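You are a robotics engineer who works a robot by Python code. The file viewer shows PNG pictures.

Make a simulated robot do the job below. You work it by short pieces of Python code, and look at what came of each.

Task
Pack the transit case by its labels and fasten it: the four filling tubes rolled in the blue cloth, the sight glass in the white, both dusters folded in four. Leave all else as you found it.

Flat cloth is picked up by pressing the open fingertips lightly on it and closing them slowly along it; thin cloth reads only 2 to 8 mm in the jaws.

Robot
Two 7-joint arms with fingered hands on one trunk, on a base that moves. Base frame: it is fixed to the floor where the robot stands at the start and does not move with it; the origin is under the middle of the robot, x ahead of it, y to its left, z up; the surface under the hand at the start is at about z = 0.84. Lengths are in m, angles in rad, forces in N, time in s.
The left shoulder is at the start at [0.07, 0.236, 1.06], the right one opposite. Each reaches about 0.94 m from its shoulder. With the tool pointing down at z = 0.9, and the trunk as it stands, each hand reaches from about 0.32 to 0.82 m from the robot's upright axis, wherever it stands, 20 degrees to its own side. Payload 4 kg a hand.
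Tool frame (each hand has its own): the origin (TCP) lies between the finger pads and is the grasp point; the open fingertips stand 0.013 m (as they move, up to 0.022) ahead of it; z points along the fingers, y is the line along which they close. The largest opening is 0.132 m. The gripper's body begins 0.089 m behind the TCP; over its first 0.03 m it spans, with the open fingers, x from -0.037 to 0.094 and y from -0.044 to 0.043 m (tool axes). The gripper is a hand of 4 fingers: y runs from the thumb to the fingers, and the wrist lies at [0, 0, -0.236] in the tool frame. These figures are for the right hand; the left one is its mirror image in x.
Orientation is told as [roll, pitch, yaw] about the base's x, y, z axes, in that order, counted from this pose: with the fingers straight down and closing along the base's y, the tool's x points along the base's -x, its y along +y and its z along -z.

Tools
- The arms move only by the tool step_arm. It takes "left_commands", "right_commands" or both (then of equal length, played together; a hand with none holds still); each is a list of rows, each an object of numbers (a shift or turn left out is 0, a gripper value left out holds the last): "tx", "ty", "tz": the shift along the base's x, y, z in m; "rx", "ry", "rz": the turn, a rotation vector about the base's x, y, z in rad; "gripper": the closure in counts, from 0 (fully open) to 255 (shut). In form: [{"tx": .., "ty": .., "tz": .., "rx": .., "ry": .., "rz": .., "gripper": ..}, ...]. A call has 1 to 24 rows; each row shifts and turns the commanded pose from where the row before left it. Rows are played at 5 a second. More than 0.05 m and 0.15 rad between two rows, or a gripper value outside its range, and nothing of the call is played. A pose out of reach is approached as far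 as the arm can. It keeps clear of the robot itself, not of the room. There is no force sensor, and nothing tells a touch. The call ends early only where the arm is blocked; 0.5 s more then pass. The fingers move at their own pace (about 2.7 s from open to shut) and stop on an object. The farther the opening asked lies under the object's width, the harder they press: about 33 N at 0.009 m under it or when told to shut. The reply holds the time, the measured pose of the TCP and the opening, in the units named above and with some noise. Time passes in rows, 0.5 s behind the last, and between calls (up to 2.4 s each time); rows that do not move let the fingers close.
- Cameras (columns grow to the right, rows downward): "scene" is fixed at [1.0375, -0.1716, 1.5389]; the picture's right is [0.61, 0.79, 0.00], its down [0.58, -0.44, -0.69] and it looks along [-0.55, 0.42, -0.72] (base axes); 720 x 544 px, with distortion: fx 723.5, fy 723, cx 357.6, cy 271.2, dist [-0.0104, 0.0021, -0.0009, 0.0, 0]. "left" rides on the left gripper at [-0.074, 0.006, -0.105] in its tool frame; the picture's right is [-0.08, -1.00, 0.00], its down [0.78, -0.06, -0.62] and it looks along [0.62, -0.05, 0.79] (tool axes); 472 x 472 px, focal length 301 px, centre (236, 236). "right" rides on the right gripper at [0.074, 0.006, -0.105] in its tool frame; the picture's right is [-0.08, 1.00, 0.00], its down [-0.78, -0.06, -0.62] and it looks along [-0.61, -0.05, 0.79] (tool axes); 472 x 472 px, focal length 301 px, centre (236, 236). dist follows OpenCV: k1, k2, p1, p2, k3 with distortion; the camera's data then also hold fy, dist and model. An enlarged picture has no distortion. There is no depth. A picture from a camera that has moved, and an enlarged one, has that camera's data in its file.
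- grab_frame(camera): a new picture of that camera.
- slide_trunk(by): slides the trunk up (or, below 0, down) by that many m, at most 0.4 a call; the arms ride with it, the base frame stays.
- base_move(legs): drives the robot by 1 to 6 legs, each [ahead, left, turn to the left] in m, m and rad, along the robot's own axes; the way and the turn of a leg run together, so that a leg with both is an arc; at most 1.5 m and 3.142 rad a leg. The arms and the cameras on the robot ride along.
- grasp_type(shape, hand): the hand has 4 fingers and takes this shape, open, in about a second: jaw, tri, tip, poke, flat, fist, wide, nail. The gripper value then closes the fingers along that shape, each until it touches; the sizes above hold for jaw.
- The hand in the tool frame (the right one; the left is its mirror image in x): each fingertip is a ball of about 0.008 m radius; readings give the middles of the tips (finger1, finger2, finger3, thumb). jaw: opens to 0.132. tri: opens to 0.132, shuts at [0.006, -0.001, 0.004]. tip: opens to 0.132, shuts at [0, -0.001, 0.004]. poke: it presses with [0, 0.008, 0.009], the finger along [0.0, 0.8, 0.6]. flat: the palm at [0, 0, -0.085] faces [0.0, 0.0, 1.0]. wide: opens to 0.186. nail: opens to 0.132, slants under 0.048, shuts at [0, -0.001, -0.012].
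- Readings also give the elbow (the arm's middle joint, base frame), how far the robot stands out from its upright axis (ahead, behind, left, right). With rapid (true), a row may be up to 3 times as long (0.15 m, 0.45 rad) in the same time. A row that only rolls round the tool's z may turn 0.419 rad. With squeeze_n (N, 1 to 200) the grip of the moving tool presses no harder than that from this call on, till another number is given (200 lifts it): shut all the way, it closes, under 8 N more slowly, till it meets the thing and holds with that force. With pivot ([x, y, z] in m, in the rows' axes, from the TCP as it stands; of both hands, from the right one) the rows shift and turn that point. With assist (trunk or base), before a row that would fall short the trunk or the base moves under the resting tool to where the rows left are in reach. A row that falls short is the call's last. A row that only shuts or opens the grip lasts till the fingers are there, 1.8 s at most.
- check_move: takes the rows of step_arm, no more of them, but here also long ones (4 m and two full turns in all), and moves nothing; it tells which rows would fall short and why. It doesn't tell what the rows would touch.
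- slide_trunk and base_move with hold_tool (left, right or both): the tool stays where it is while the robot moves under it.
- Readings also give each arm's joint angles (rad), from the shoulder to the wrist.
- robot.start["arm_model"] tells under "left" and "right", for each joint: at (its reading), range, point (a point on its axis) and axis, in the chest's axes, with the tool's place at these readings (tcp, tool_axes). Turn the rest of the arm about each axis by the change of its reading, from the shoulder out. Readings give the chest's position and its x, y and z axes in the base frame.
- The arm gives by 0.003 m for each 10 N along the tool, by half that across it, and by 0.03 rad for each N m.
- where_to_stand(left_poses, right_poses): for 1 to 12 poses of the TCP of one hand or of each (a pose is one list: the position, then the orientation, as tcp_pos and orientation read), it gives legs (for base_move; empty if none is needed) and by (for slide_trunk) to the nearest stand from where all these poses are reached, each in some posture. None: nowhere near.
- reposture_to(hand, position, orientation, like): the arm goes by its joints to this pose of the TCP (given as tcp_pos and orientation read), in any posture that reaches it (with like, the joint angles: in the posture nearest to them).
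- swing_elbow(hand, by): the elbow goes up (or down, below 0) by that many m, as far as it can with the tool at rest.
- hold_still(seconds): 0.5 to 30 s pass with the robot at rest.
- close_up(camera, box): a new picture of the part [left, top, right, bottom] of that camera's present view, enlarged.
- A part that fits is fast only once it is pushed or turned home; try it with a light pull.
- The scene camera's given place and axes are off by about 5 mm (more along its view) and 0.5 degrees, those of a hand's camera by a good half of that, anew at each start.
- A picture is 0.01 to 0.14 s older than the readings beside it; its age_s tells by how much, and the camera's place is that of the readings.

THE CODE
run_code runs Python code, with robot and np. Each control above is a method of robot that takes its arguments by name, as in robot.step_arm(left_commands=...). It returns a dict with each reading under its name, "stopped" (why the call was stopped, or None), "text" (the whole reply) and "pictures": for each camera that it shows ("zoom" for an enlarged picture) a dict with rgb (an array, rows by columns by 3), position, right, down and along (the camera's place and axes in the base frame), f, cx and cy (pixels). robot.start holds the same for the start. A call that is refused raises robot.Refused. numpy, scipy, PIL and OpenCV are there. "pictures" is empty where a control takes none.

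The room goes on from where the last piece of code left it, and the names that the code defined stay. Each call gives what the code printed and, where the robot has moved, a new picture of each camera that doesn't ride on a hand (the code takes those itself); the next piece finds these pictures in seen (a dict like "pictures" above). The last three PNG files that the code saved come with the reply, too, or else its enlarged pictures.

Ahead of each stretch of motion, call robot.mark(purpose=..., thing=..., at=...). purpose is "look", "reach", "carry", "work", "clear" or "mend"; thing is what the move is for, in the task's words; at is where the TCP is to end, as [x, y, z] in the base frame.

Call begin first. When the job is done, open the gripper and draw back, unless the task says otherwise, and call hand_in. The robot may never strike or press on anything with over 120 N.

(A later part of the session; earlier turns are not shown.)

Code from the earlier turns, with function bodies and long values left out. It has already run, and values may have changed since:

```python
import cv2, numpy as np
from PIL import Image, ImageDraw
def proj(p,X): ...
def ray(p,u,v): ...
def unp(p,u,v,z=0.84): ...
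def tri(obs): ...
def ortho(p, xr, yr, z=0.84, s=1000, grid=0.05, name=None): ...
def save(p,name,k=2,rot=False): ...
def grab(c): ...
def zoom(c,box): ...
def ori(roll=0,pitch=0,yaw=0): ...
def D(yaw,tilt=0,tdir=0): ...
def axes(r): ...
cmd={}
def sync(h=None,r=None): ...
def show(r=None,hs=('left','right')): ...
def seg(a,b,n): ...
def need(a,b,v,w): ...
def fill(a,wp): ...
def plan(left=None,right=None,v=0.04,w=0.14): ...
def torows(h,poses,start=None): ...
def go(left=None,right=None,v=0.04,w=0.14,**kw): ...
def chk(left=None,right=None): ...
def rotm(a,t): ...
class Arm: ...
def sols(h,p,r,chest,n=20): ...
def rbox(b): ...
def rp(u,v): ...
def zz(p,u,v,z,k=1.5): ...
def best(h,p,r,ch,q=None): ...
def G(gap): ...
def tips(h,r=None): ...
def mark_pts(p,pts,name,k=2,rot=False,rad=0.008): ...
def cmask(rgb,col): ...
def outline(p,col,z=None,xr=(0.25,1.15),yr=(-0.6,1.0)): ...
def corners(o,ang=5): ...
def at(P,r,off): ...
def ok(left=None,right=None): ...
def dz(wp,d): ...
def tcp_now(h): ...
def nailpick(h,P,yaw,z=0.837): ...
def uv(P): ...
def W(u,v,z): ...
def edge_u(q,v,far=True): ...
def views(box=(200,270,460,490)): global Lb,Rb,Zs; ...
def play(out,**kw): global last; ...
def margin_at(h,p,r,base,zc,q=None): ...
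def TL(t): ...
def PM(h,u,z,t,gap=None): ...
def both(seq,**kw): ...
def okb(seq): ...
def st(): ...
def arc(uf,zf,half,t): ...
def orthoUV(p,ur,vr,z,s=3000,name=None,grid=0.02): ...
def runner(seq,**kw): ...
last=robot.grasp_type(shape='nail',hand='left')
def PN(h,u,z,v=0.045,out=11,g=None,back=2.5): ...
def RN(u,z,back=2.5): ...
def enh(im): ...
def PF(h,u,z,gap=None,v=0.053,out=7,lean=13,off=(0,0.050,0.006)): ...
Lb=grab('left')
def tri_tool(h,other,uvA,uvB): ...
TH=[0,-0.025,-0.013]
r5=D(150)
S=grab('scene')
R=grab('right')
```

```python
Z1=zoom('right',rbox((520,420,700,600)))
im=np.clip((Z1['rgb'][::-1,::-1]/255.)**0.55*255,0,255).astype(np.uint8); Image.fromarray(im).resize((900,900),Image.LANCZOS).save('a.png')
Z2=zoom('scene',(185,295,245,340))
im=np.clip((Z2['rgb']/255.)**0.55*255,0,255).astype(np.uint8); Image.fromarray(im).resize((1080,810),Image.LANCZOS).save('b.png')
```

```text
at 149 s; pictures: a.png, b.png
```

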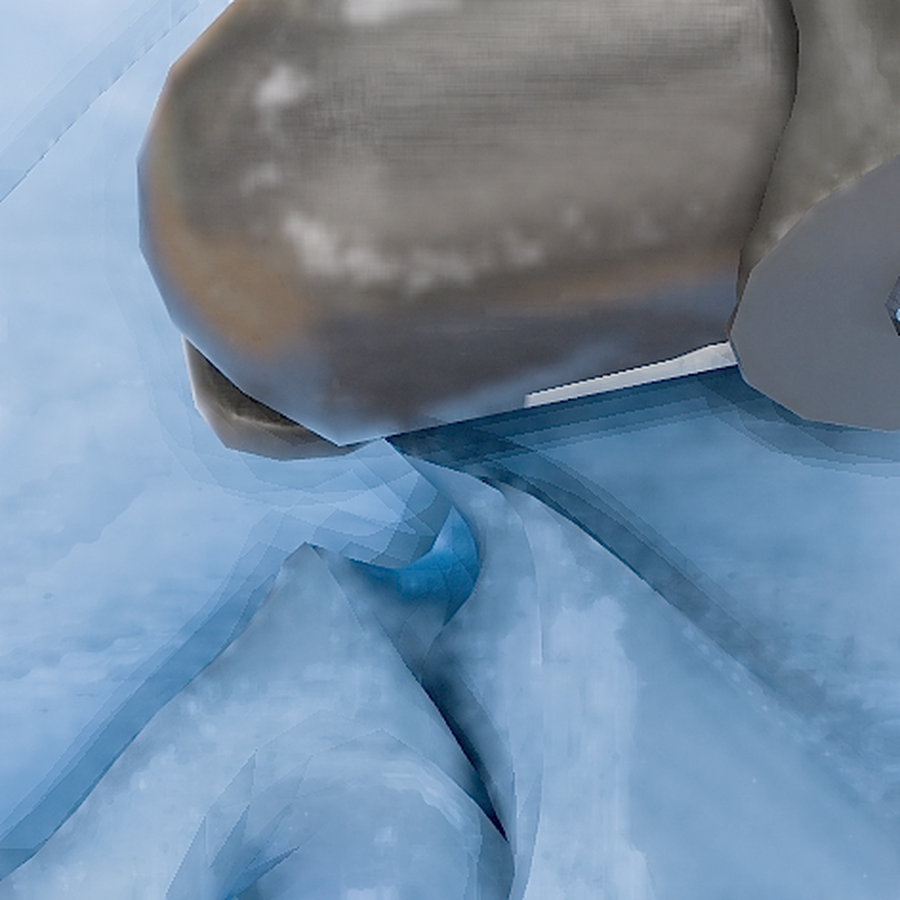

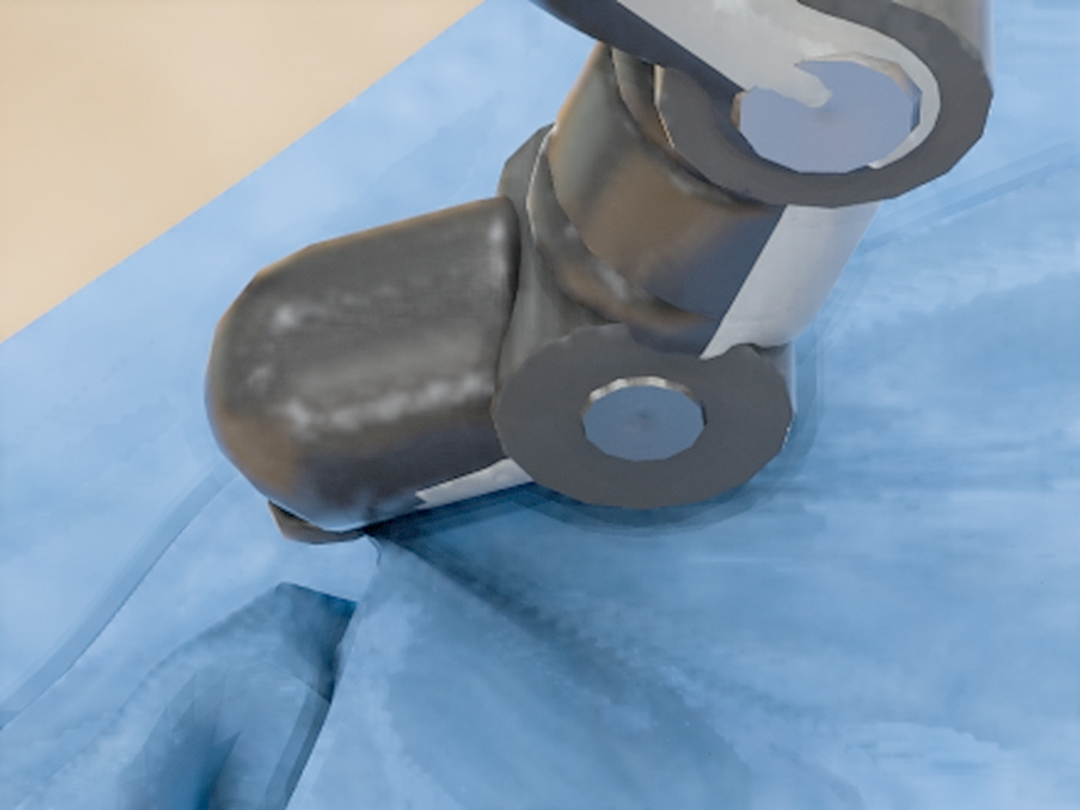

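```python
robot.mark(purpose='mend',thing='blue cloth',at=list(cmd['right'][0]+[0,0,0.015]))
go(left=[(cmd['left'][0]+[0,0,0.035],None,None)],right=[(cmd['right'][0]+[0,0,0.015],None,None)],v=0.02)
last=robot.grasp_type(shape='jaw',hand='right'); cmd['right'][2]=0
last=robot.grasp_type(shape='jaw',hand='left'); cmd['left'][2]=0
show(); print(uv(tips('right')),tips('right')[:,2])
views((130,220,390,430))
```

```text
t 151.5 stopped None
  left [0.4829 0.2052 0.8896] [ 2.8  0.3 97.5] gap 0.13 err [0.0005 0.0009 0.0003] q [1.381, 0.431, -1.843, 1.6, -1.236, -0.138, -0.408]
  right [ 0.4771 -0.0001  0.8859] [  0.1  -0.2 149.8] gap 0.1314 err [-0.001   0.0012 -0.0001] q [1.56, 0.339, -2.142, 1.766, -1.004, -0.115, -1.087]
[[-0.1643 -0.1721]
 [-0.1822 -0.1578]
 [-0.2005 -0.144 ]
 [-0.0912 -0.0392]] [0.8804 0.881  0.8814 0.8822]
at 151 s; pictures: scene, r.png, l.png, z.png
```

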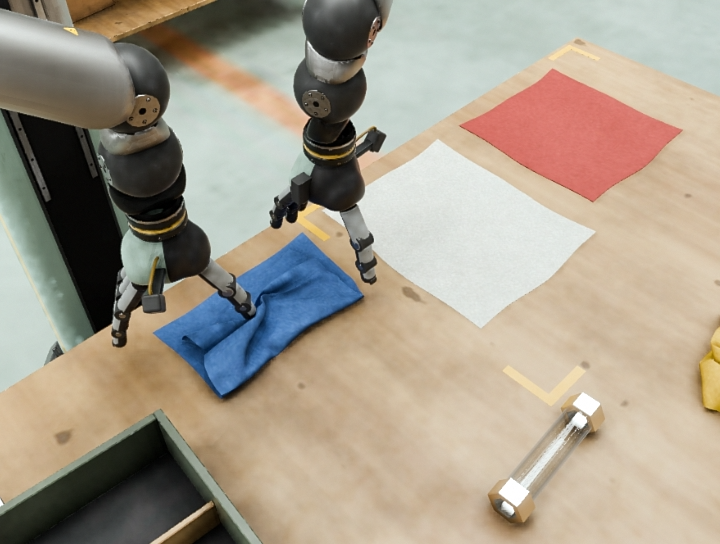

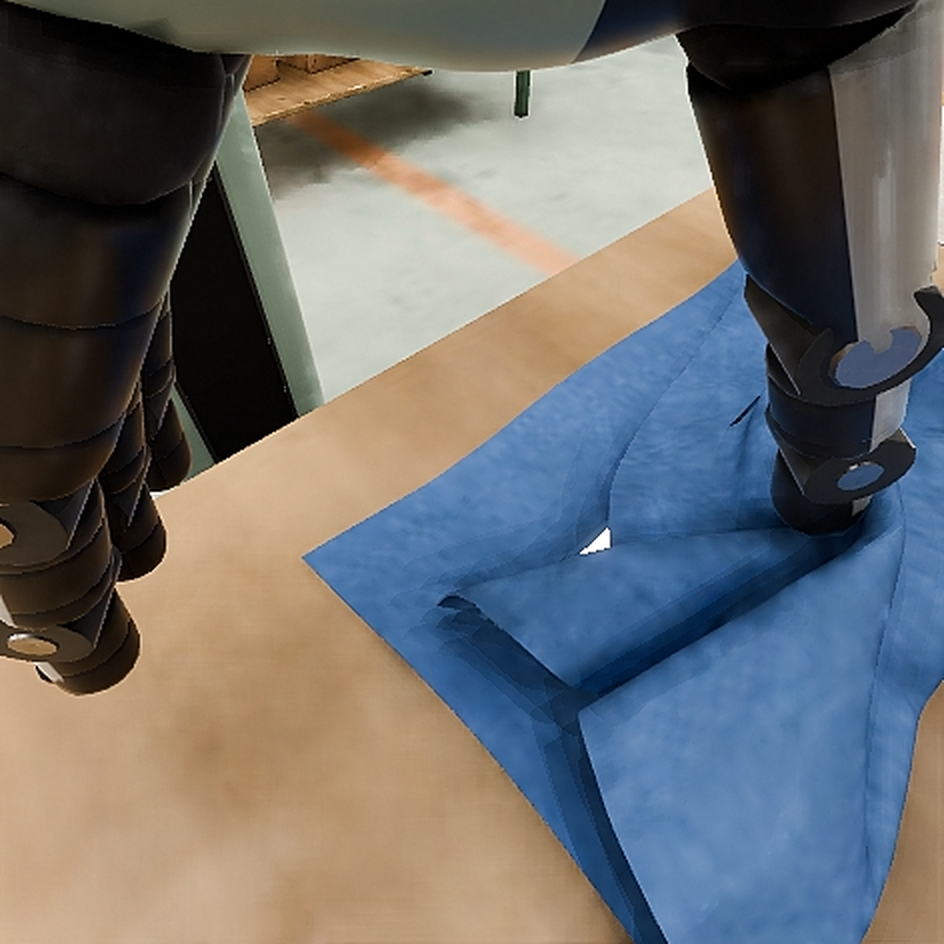

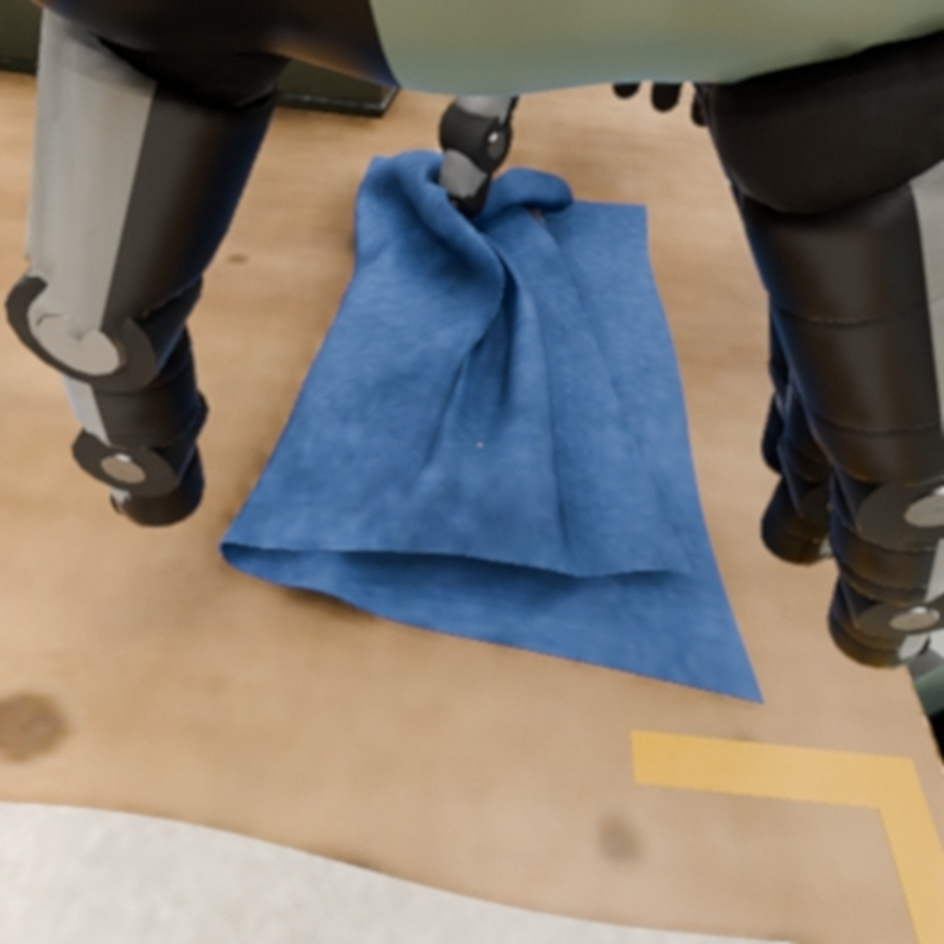

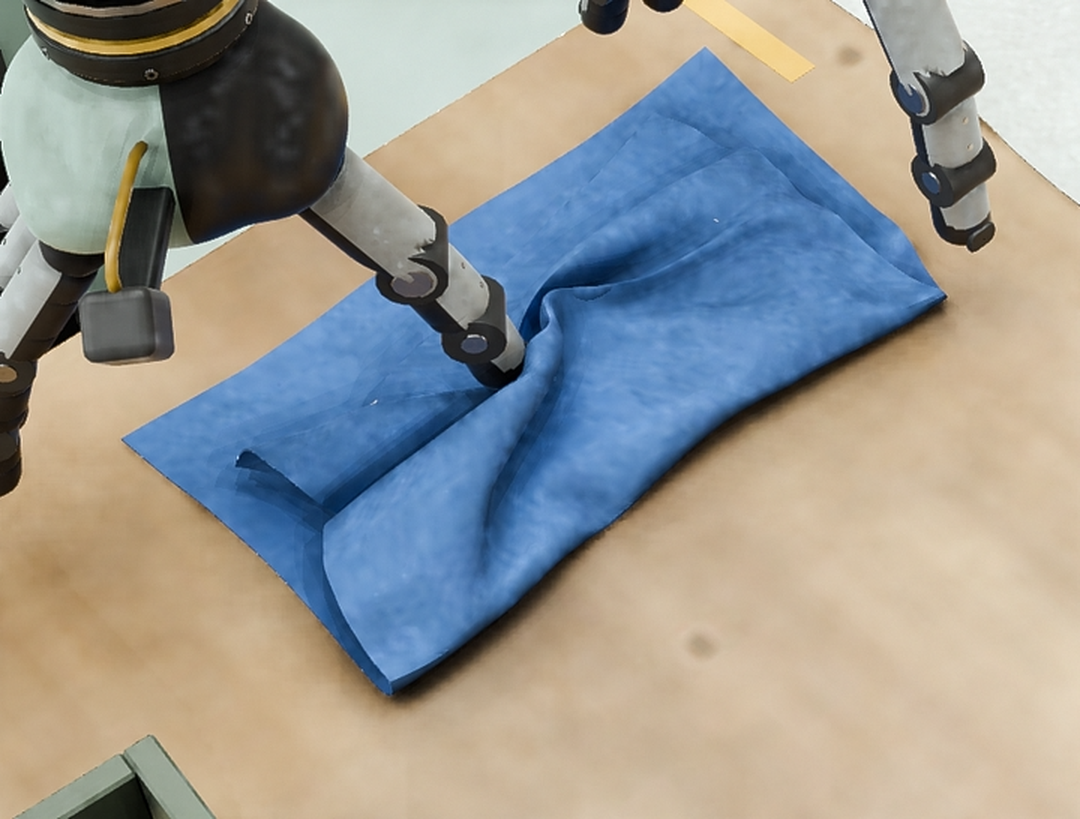

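```python
def gam(p,name,rot=False,size=900,g=0.6):
    a=p['rgb'][::-1,::-1] if rot else p['rgb']
    im=Image.fromarray(np.clip((a/255.)**g*255,0,255).astype(np.uint8)); k=size/im.width
    im.resize((size,int(im.height*k)),Image.LANCZOS).save(name)
gam(zoom('right',rbox((740,420,930,610))),'a.png',True)
gam(zoom('scene',(225,288,285,333)),'b.png',size=1080)
gam(zoom('left',rbox((390,120,570,300))),'c.png',True)
```

```text
at 151 s; pictures: a.png, b.png, c.png
```

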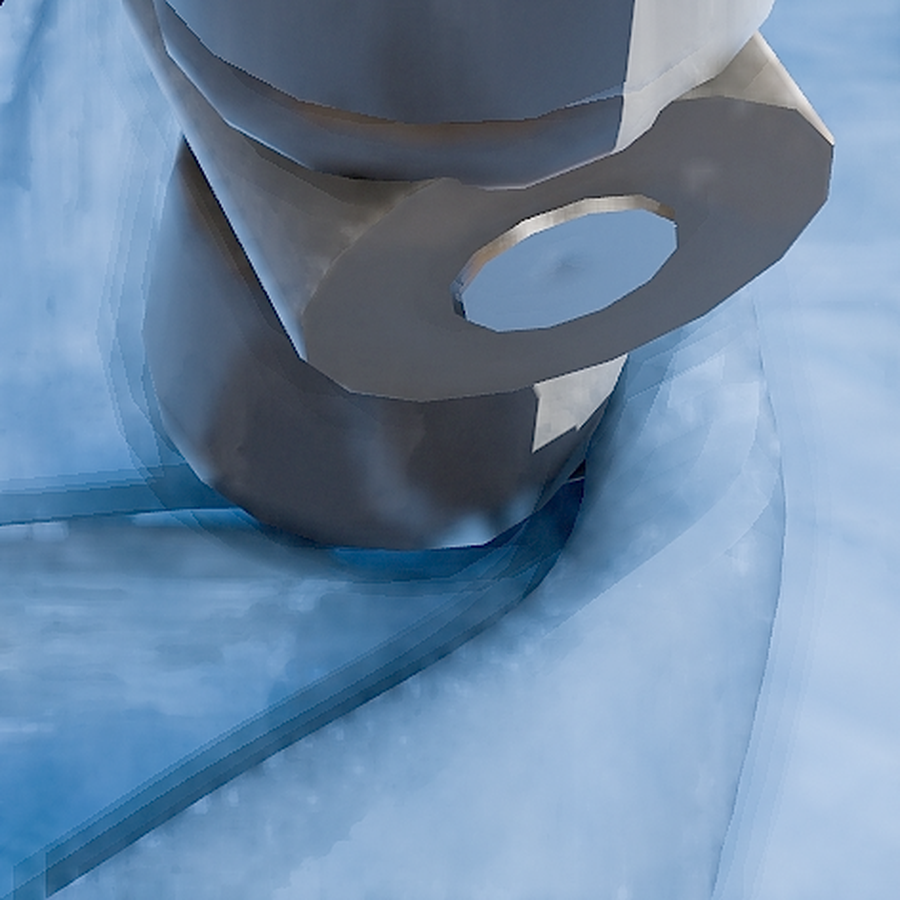

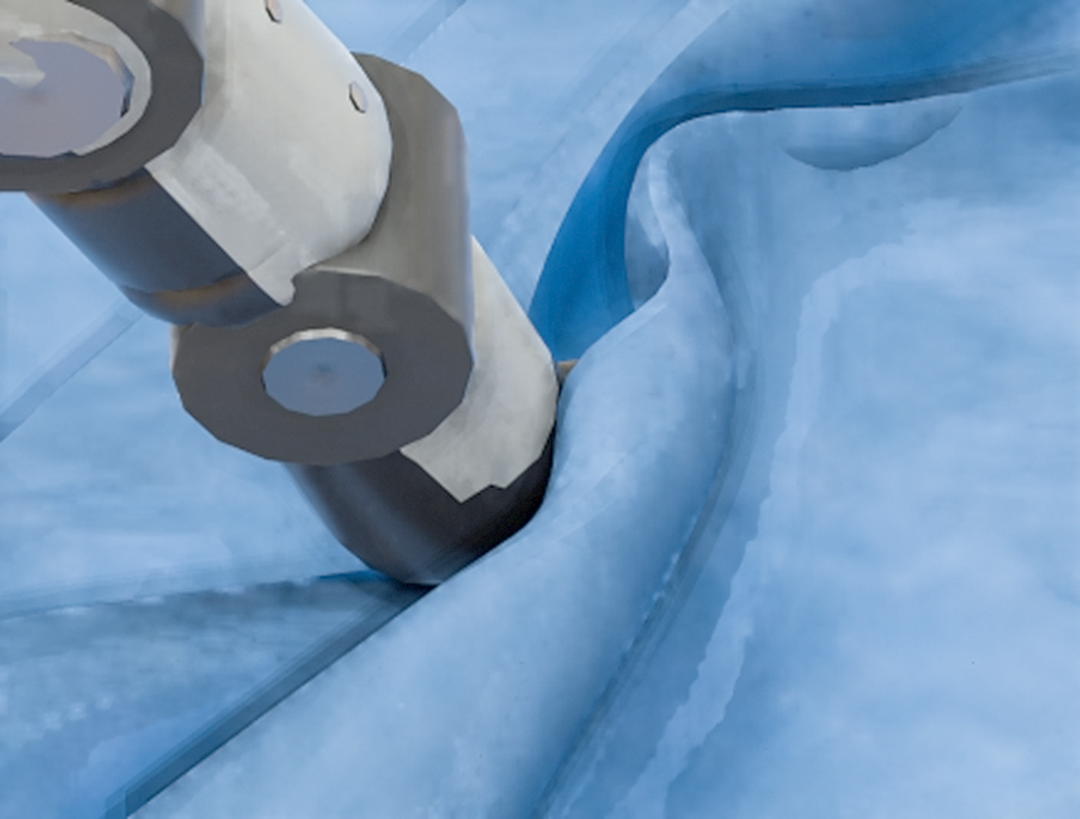

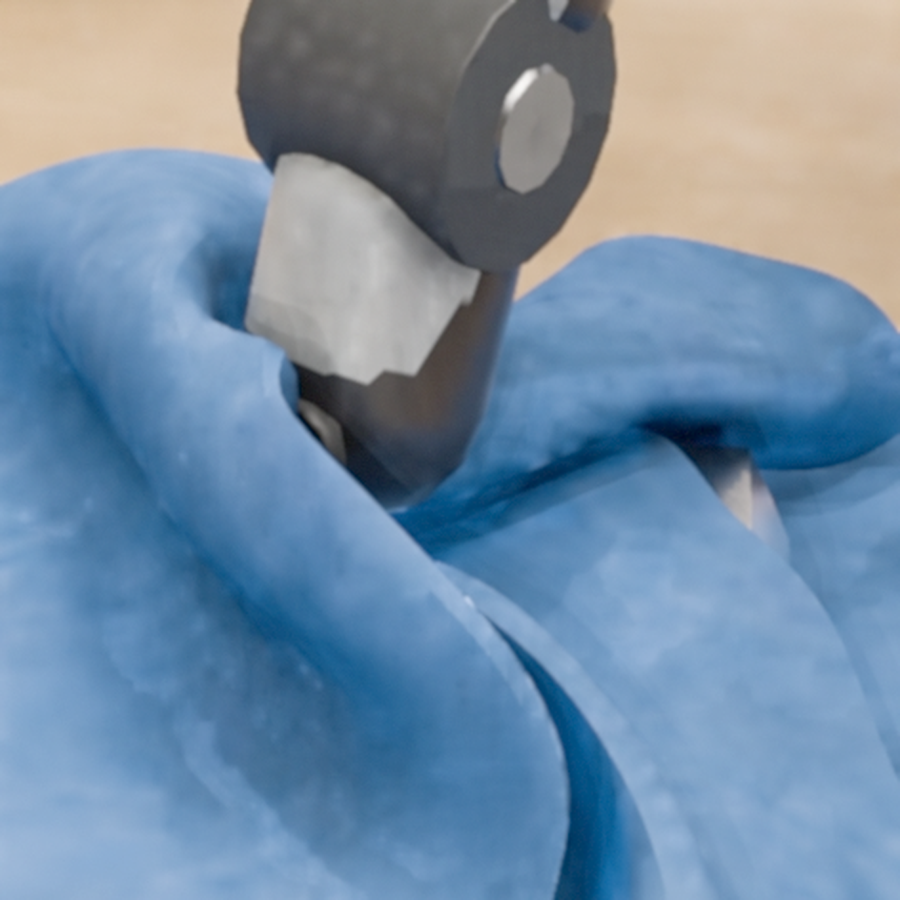

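```python
Zs=zoom('scene',(130,220,390,430))
orthoUV(Zs,(-0.22,0.04),(-0.18,0.16),0.842,name='a.png')
orthoUV(Zs,(-0.22,0.04),(-0.18,0.16),0.860,name='b.png')
orthoUV(grab('left'),(-0.22,0.04),(-0.18,0.16),0.842,name='c.png')
```

```text
at 151 s; pictures: a.png, b.png, c.png
```

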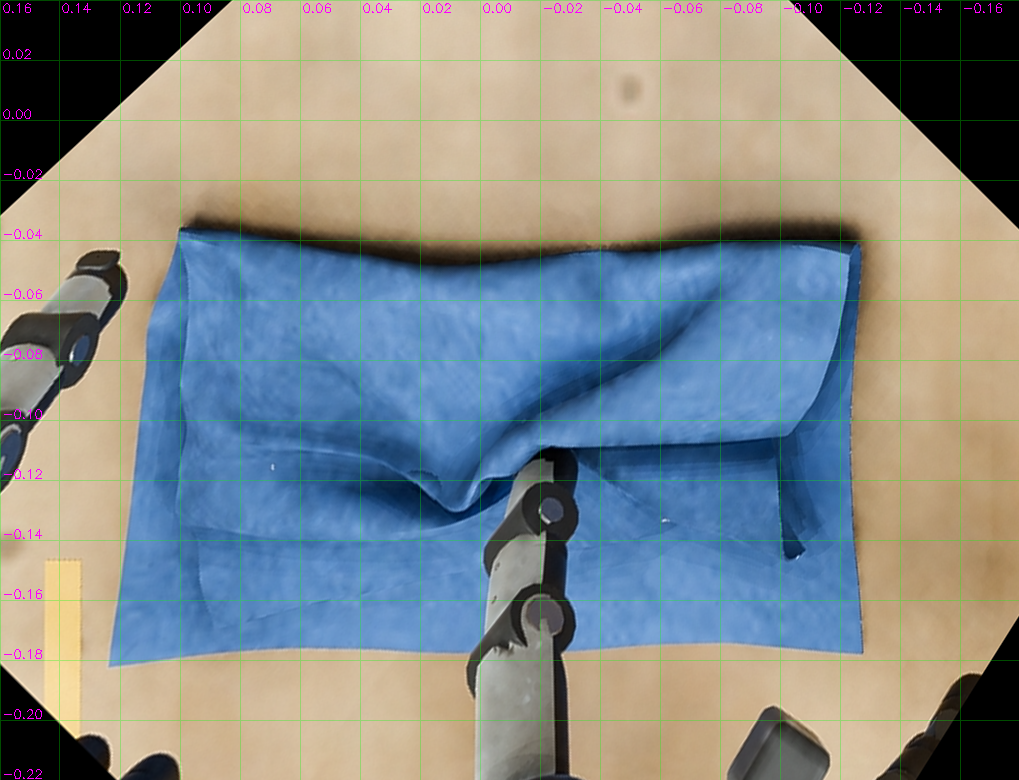

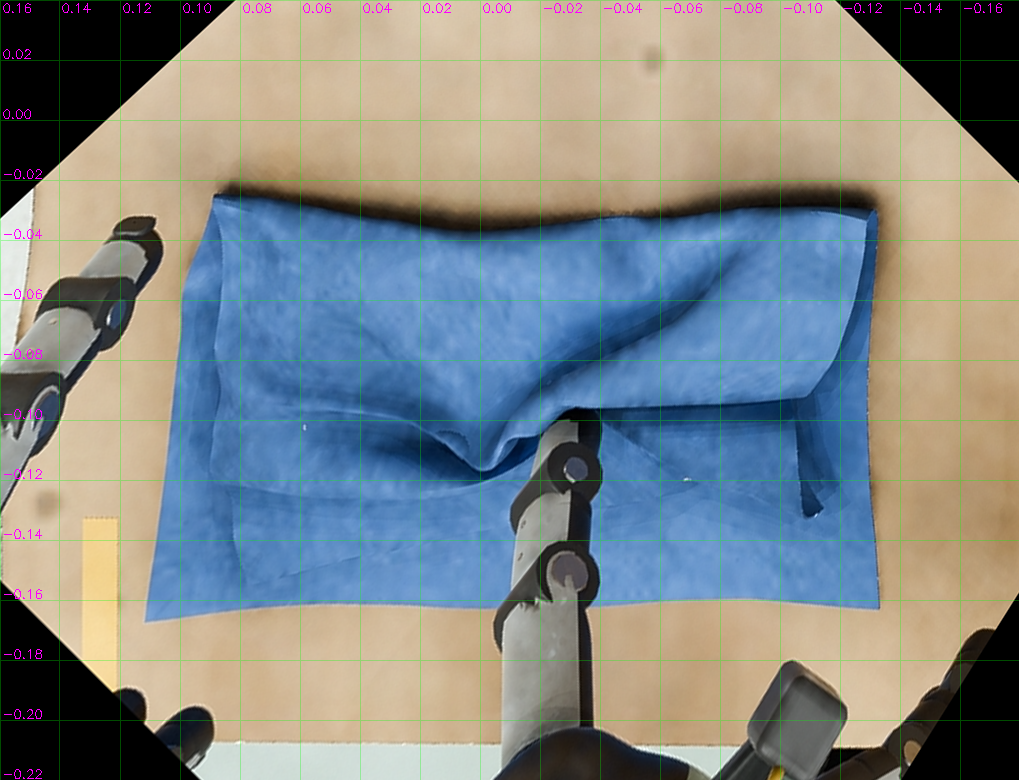

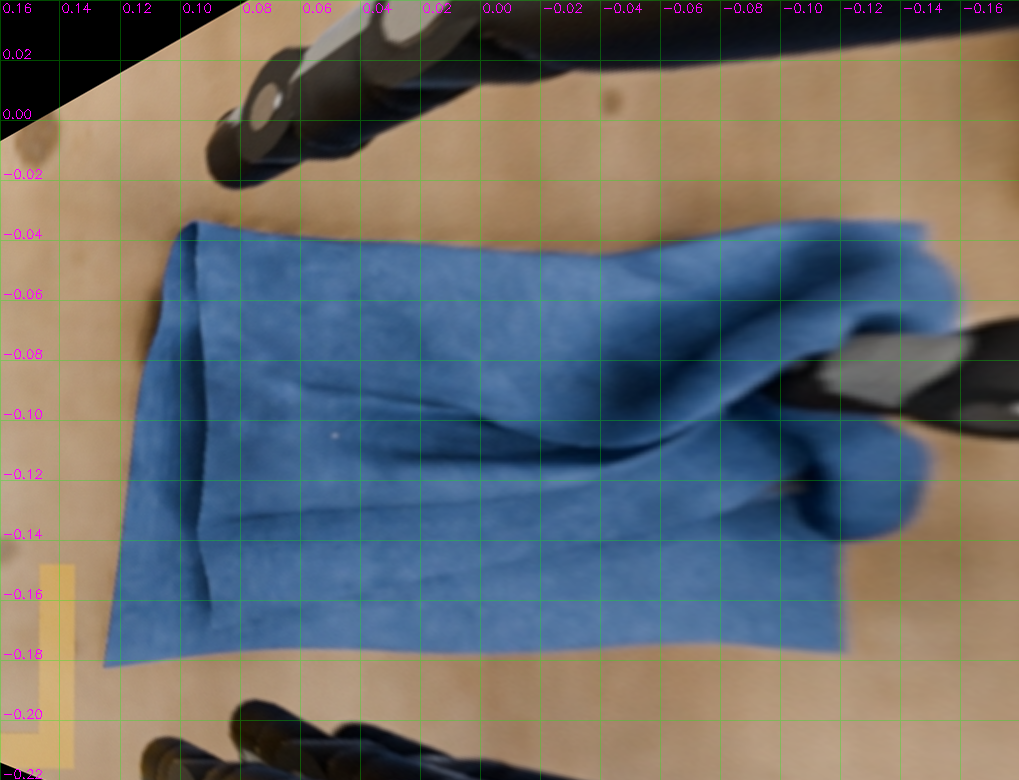

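```python
rl=TL(3)
A=axes(rl); print('finger z - thumb z', (A@np.array([0,0.15,0]))[2])
if (A@np.array([0,0.15,0]))[2]>0: rl=TL(-3)
FO=[0,0.074,0.005]
Lp=[(at(W(-0.149,0.060,0.872),rl,FO),rl,0),(at(W(-0.149,0.060,0.8445),rl,FO),rl,0)]
rr=D(187.5); TO=[0,-0.025,0.004]
Rp=[(at(W(-0.132,-0.062,0.882),rr,TO),rr,G(0.03)),(at(W(-0.135,-0.095,0.885),rr,TO),rr,G(0.03))]
print(Lp[1][0],Rp[0][0])
print(ok(Lp,None)); print(ok(None,Rp))
```

```text
finger z - thumb z -0.007850393436441576
[0.5175 0.1661 0.8534] [0.4805 0.013  0.886 ]
True
True
at 151 s; pictures: scene
```

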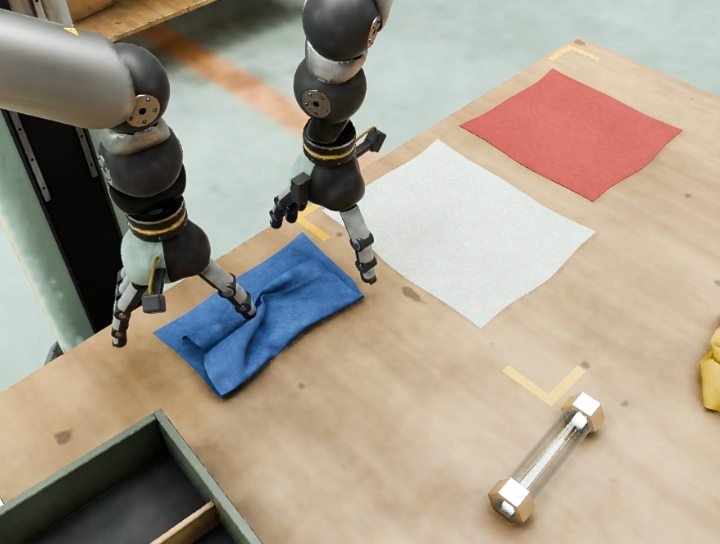

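```python
robot.mark(purpose='mend',thing='blue cloth',at=list(Lp[1][0]))
go(left=Lp,v=[0.03,0.008],squeeze_n=30)
robot.mark(purpose='mend',thing='blue cloth',at=list(Rp[0][0]))
go(right=Rp[:1],v=0.01,w=0.08)
show(); print(uv(tips('right')),tips('right')[:,2]); print(uv(tips('left')),tips('left')[:,2])
views((130,220,390,430))
```

```text
t 155.5 stopped None
  left [0.5171 0.1658 0.8571] [-2.5  0.1 97.6] gap 0.1315 err [-0.0004 -0.0003  0.0037] q [1.333, 0.291, -1.878, 1.445, -1.148, -0.222, -0.421]
  right [0.4808 0.0138 0.8873] [  -0.1   -0.1 -172.6] gap 0.0356 err [0.0003 0.0008 0.0013] q [1.609, 0.267, -2.21, 1.745, -0.941, -0.066, -1.695]
[[-0.1089 -0.1112]
 [-0.1318 -0.1112]
 [-0.1546 -0.1117]
 [-0.1316 -0.0566]] [0.8813 0.883  0.8824 0.8831]
[[-0.1491  0.0821]
 [-0.1491  0.0597]
 [-0.1495  0.037 ]
 [-0.0004  0.0595]] [0.8495 0.8491 0.8492 0.8562]
at 156 s; pictures: scene, r.png, l.png, z.png
```

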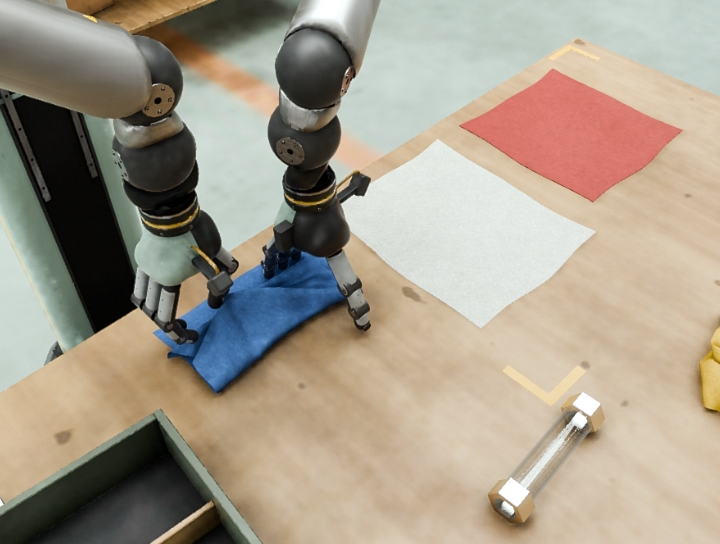

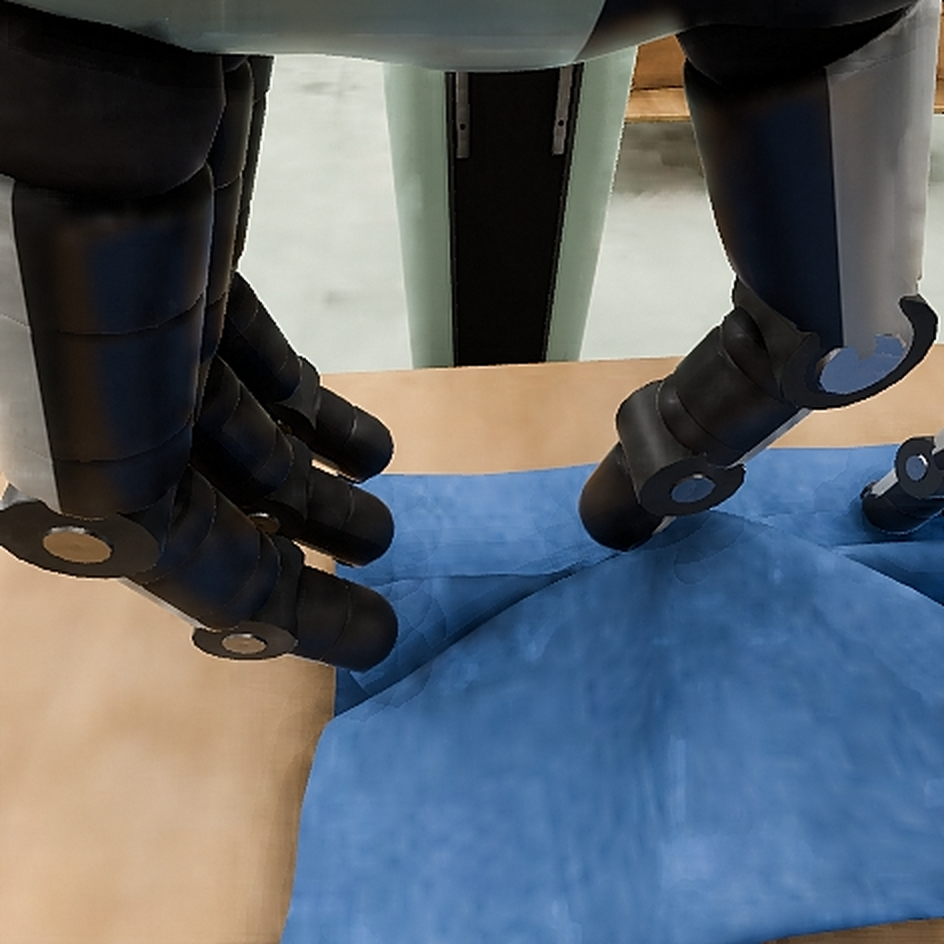

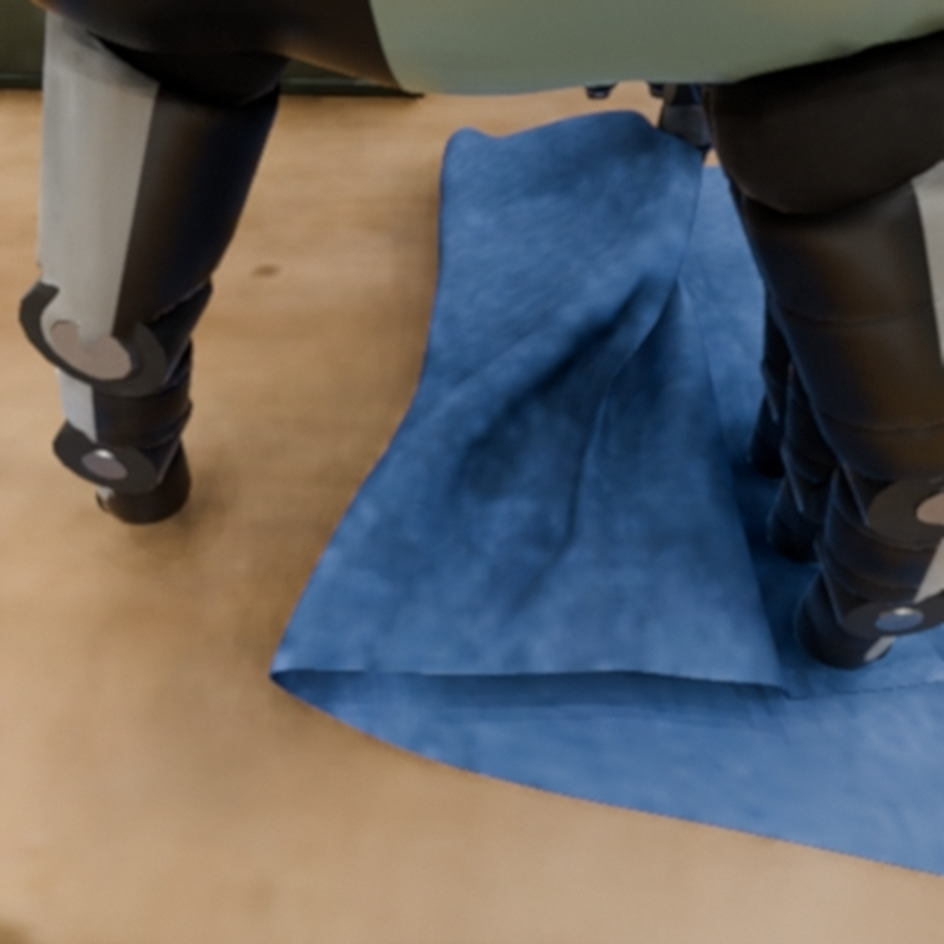

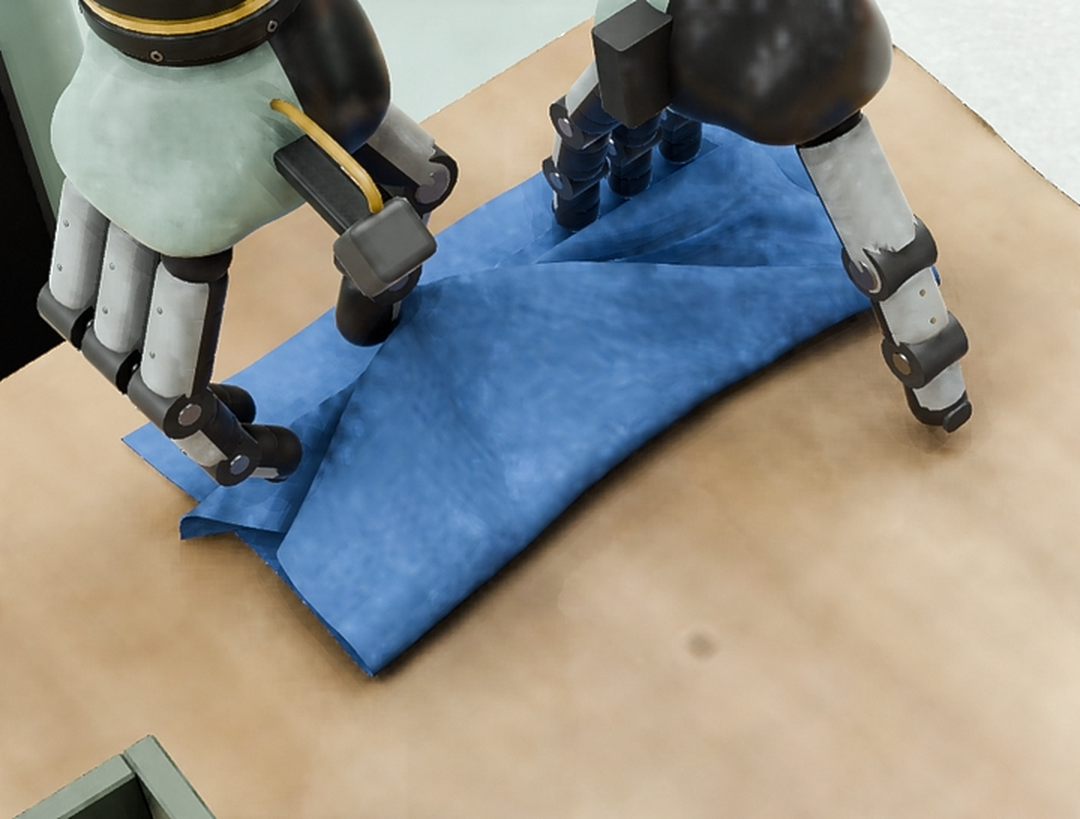

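```python
P=at(W(-0.10,-0.098,0.888),rr,TO)
robot.mark(purpose='mend',thing='blue cloth',at=list(P))
go(right=[(P,rr,None)],v=0.007)
show(); print(uv(tips('right')),tips('right')[:,2]); print(uv(tips('left')),tips('left')[:,2])
views((130,220,390,430))
```

```text
t 157.7 stopped None
  left [0.5177 0.1657 0.8574] [-2.5  0.2 97.7] gap 0.1314 err [ 0.0002 -0.0004  0.004 ] q [1.333, 0.291, -1.878, 1.445, -1.147, -0.222, -0.422]
  right [ 0.5159 -0.0166  0.8925] [  -0.1   -0.1 -172.7] gap 0.0303 err [-0.001   0.0019  0.0005] q [1.597, 0.361, -2.168, 1.686, -0.979, -0.04, -1.834]
[[-0.0781 -0.1445]
 [-0.1015 -0.1439]
 [-0.1238 -0.1425]
 [-0.0999 -0.095 ]] [0.8869 0.888  0.8874 0.8889]
[[-0.1483  0.0819]
 [-0.1485  0.0594]
 [-0.1492  0.0364]
 [ 0.0001  0.0595]] [0.8496 0.8494 0.8482 0.8565]
at 158 s; pictures: scene, r.png, l.png, z.png
```

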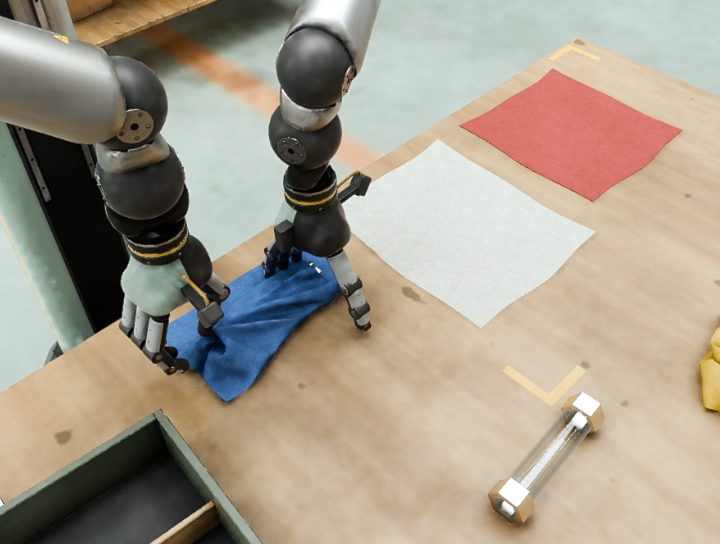

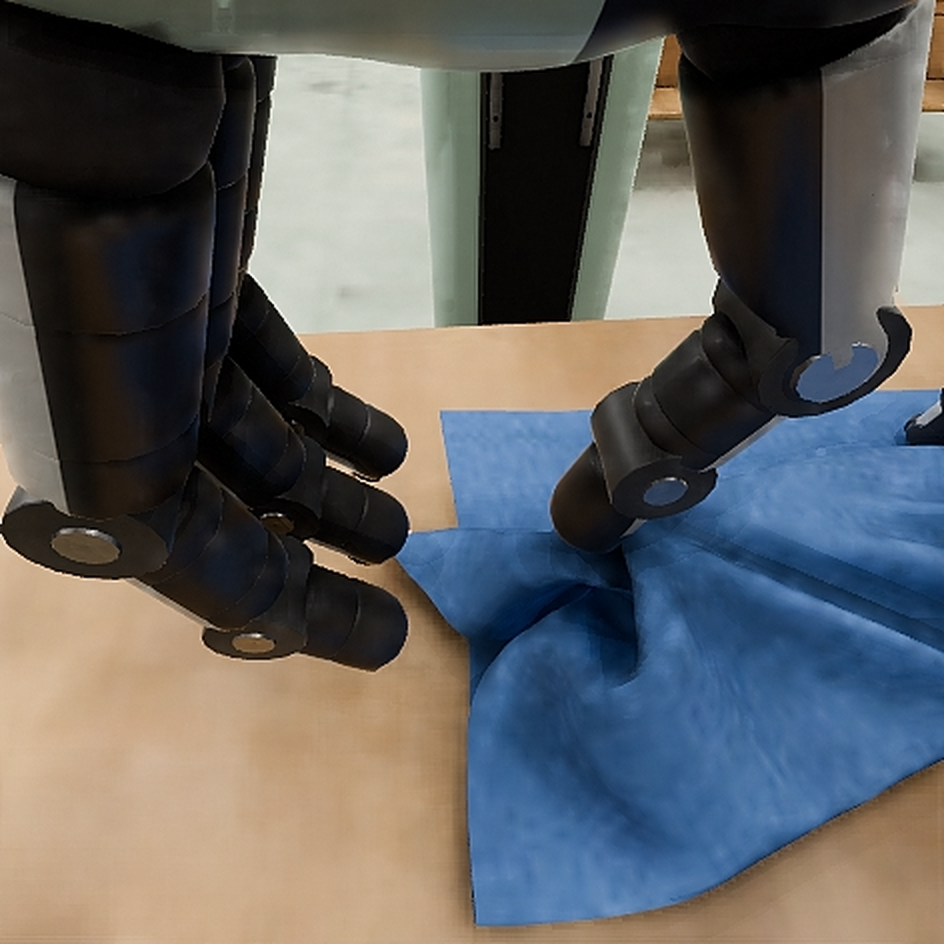

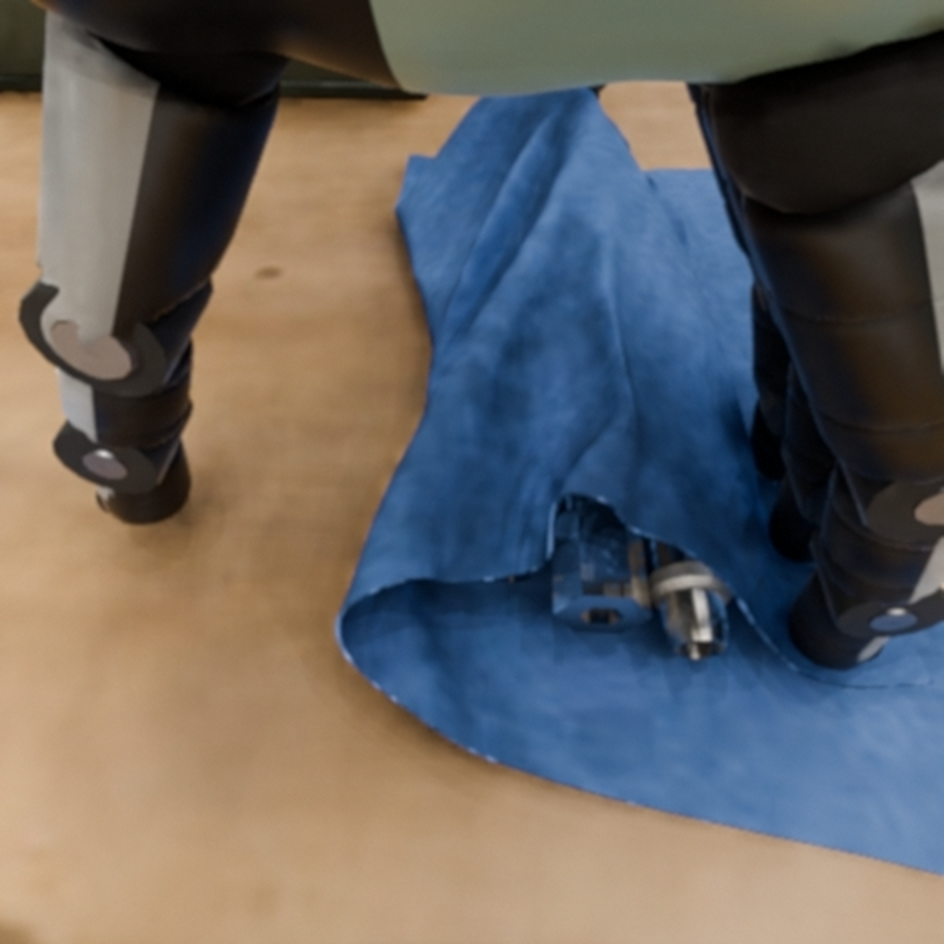

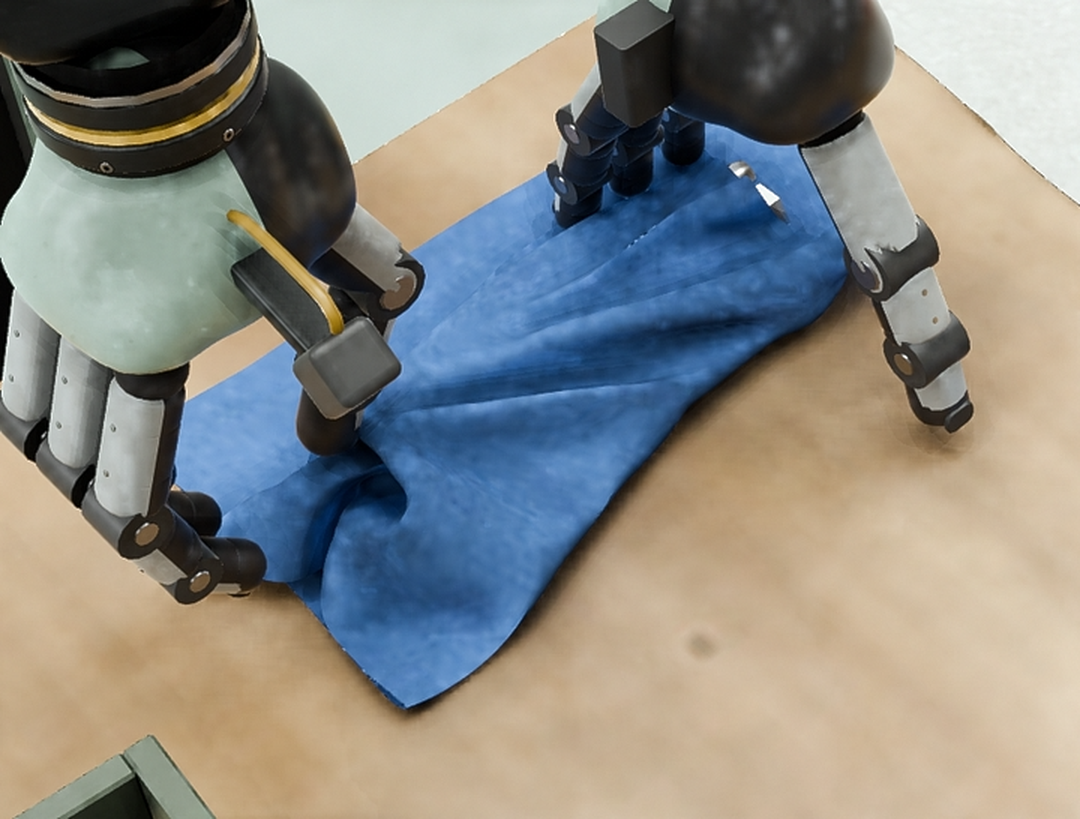

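```python
orthoUV(Lb,(-0.2,0.02),(-0.18,0.16),0.85,name='a.png')
gam(zoom('left',rbox((320,400,800,800))),'b.png',True,g=0.5)
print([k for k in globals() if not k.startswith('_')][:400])
```

```text
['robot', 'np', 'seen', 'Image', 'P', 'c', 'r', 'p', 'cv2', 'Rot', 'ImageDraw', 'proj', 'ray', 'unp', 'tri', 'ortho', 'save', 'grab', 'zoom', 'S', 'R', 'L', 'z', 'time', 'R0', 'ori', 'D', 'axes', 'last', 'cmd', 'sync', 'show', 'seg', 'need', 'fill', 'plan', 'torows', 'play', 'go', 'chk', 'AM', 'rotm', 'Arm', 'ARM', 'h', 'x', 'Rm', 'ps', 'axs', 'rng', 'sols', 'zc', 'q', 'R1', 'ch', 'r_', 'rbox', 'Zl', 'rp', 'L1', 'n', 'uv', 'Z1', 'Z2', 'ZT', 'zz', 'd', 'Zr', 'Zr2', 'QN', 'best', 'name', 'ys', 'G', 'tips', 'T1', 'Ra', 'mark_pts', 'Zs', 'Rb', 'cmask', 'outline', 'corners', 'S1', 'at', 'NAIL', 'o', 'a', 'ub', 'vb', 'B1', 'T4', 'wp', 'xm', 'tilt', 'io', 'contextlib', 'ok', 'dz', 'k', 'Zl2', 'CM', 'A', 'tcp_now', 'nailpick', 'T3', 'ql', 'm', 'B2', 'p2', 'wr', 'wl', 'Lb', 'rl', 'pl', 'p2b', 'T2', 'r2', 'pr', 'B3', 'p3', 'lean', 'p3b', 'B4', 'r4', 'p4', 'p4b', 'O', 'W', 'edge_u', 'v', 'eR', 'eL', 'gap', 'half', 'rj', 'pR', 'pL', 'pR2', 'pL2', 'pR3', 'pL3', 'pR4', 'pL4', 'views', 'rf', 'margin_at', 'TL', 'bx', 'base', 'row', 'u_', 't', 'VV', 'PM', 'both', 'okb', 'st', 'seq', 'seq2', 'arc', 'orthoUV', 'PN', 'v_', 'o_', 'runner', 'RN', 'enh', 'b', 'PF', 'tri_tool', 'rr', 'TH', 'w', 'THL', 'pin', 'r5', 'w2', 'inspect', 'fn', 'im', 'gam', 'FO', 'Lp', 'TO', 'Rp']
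at 158 s; pictures: a.png, b.png
```

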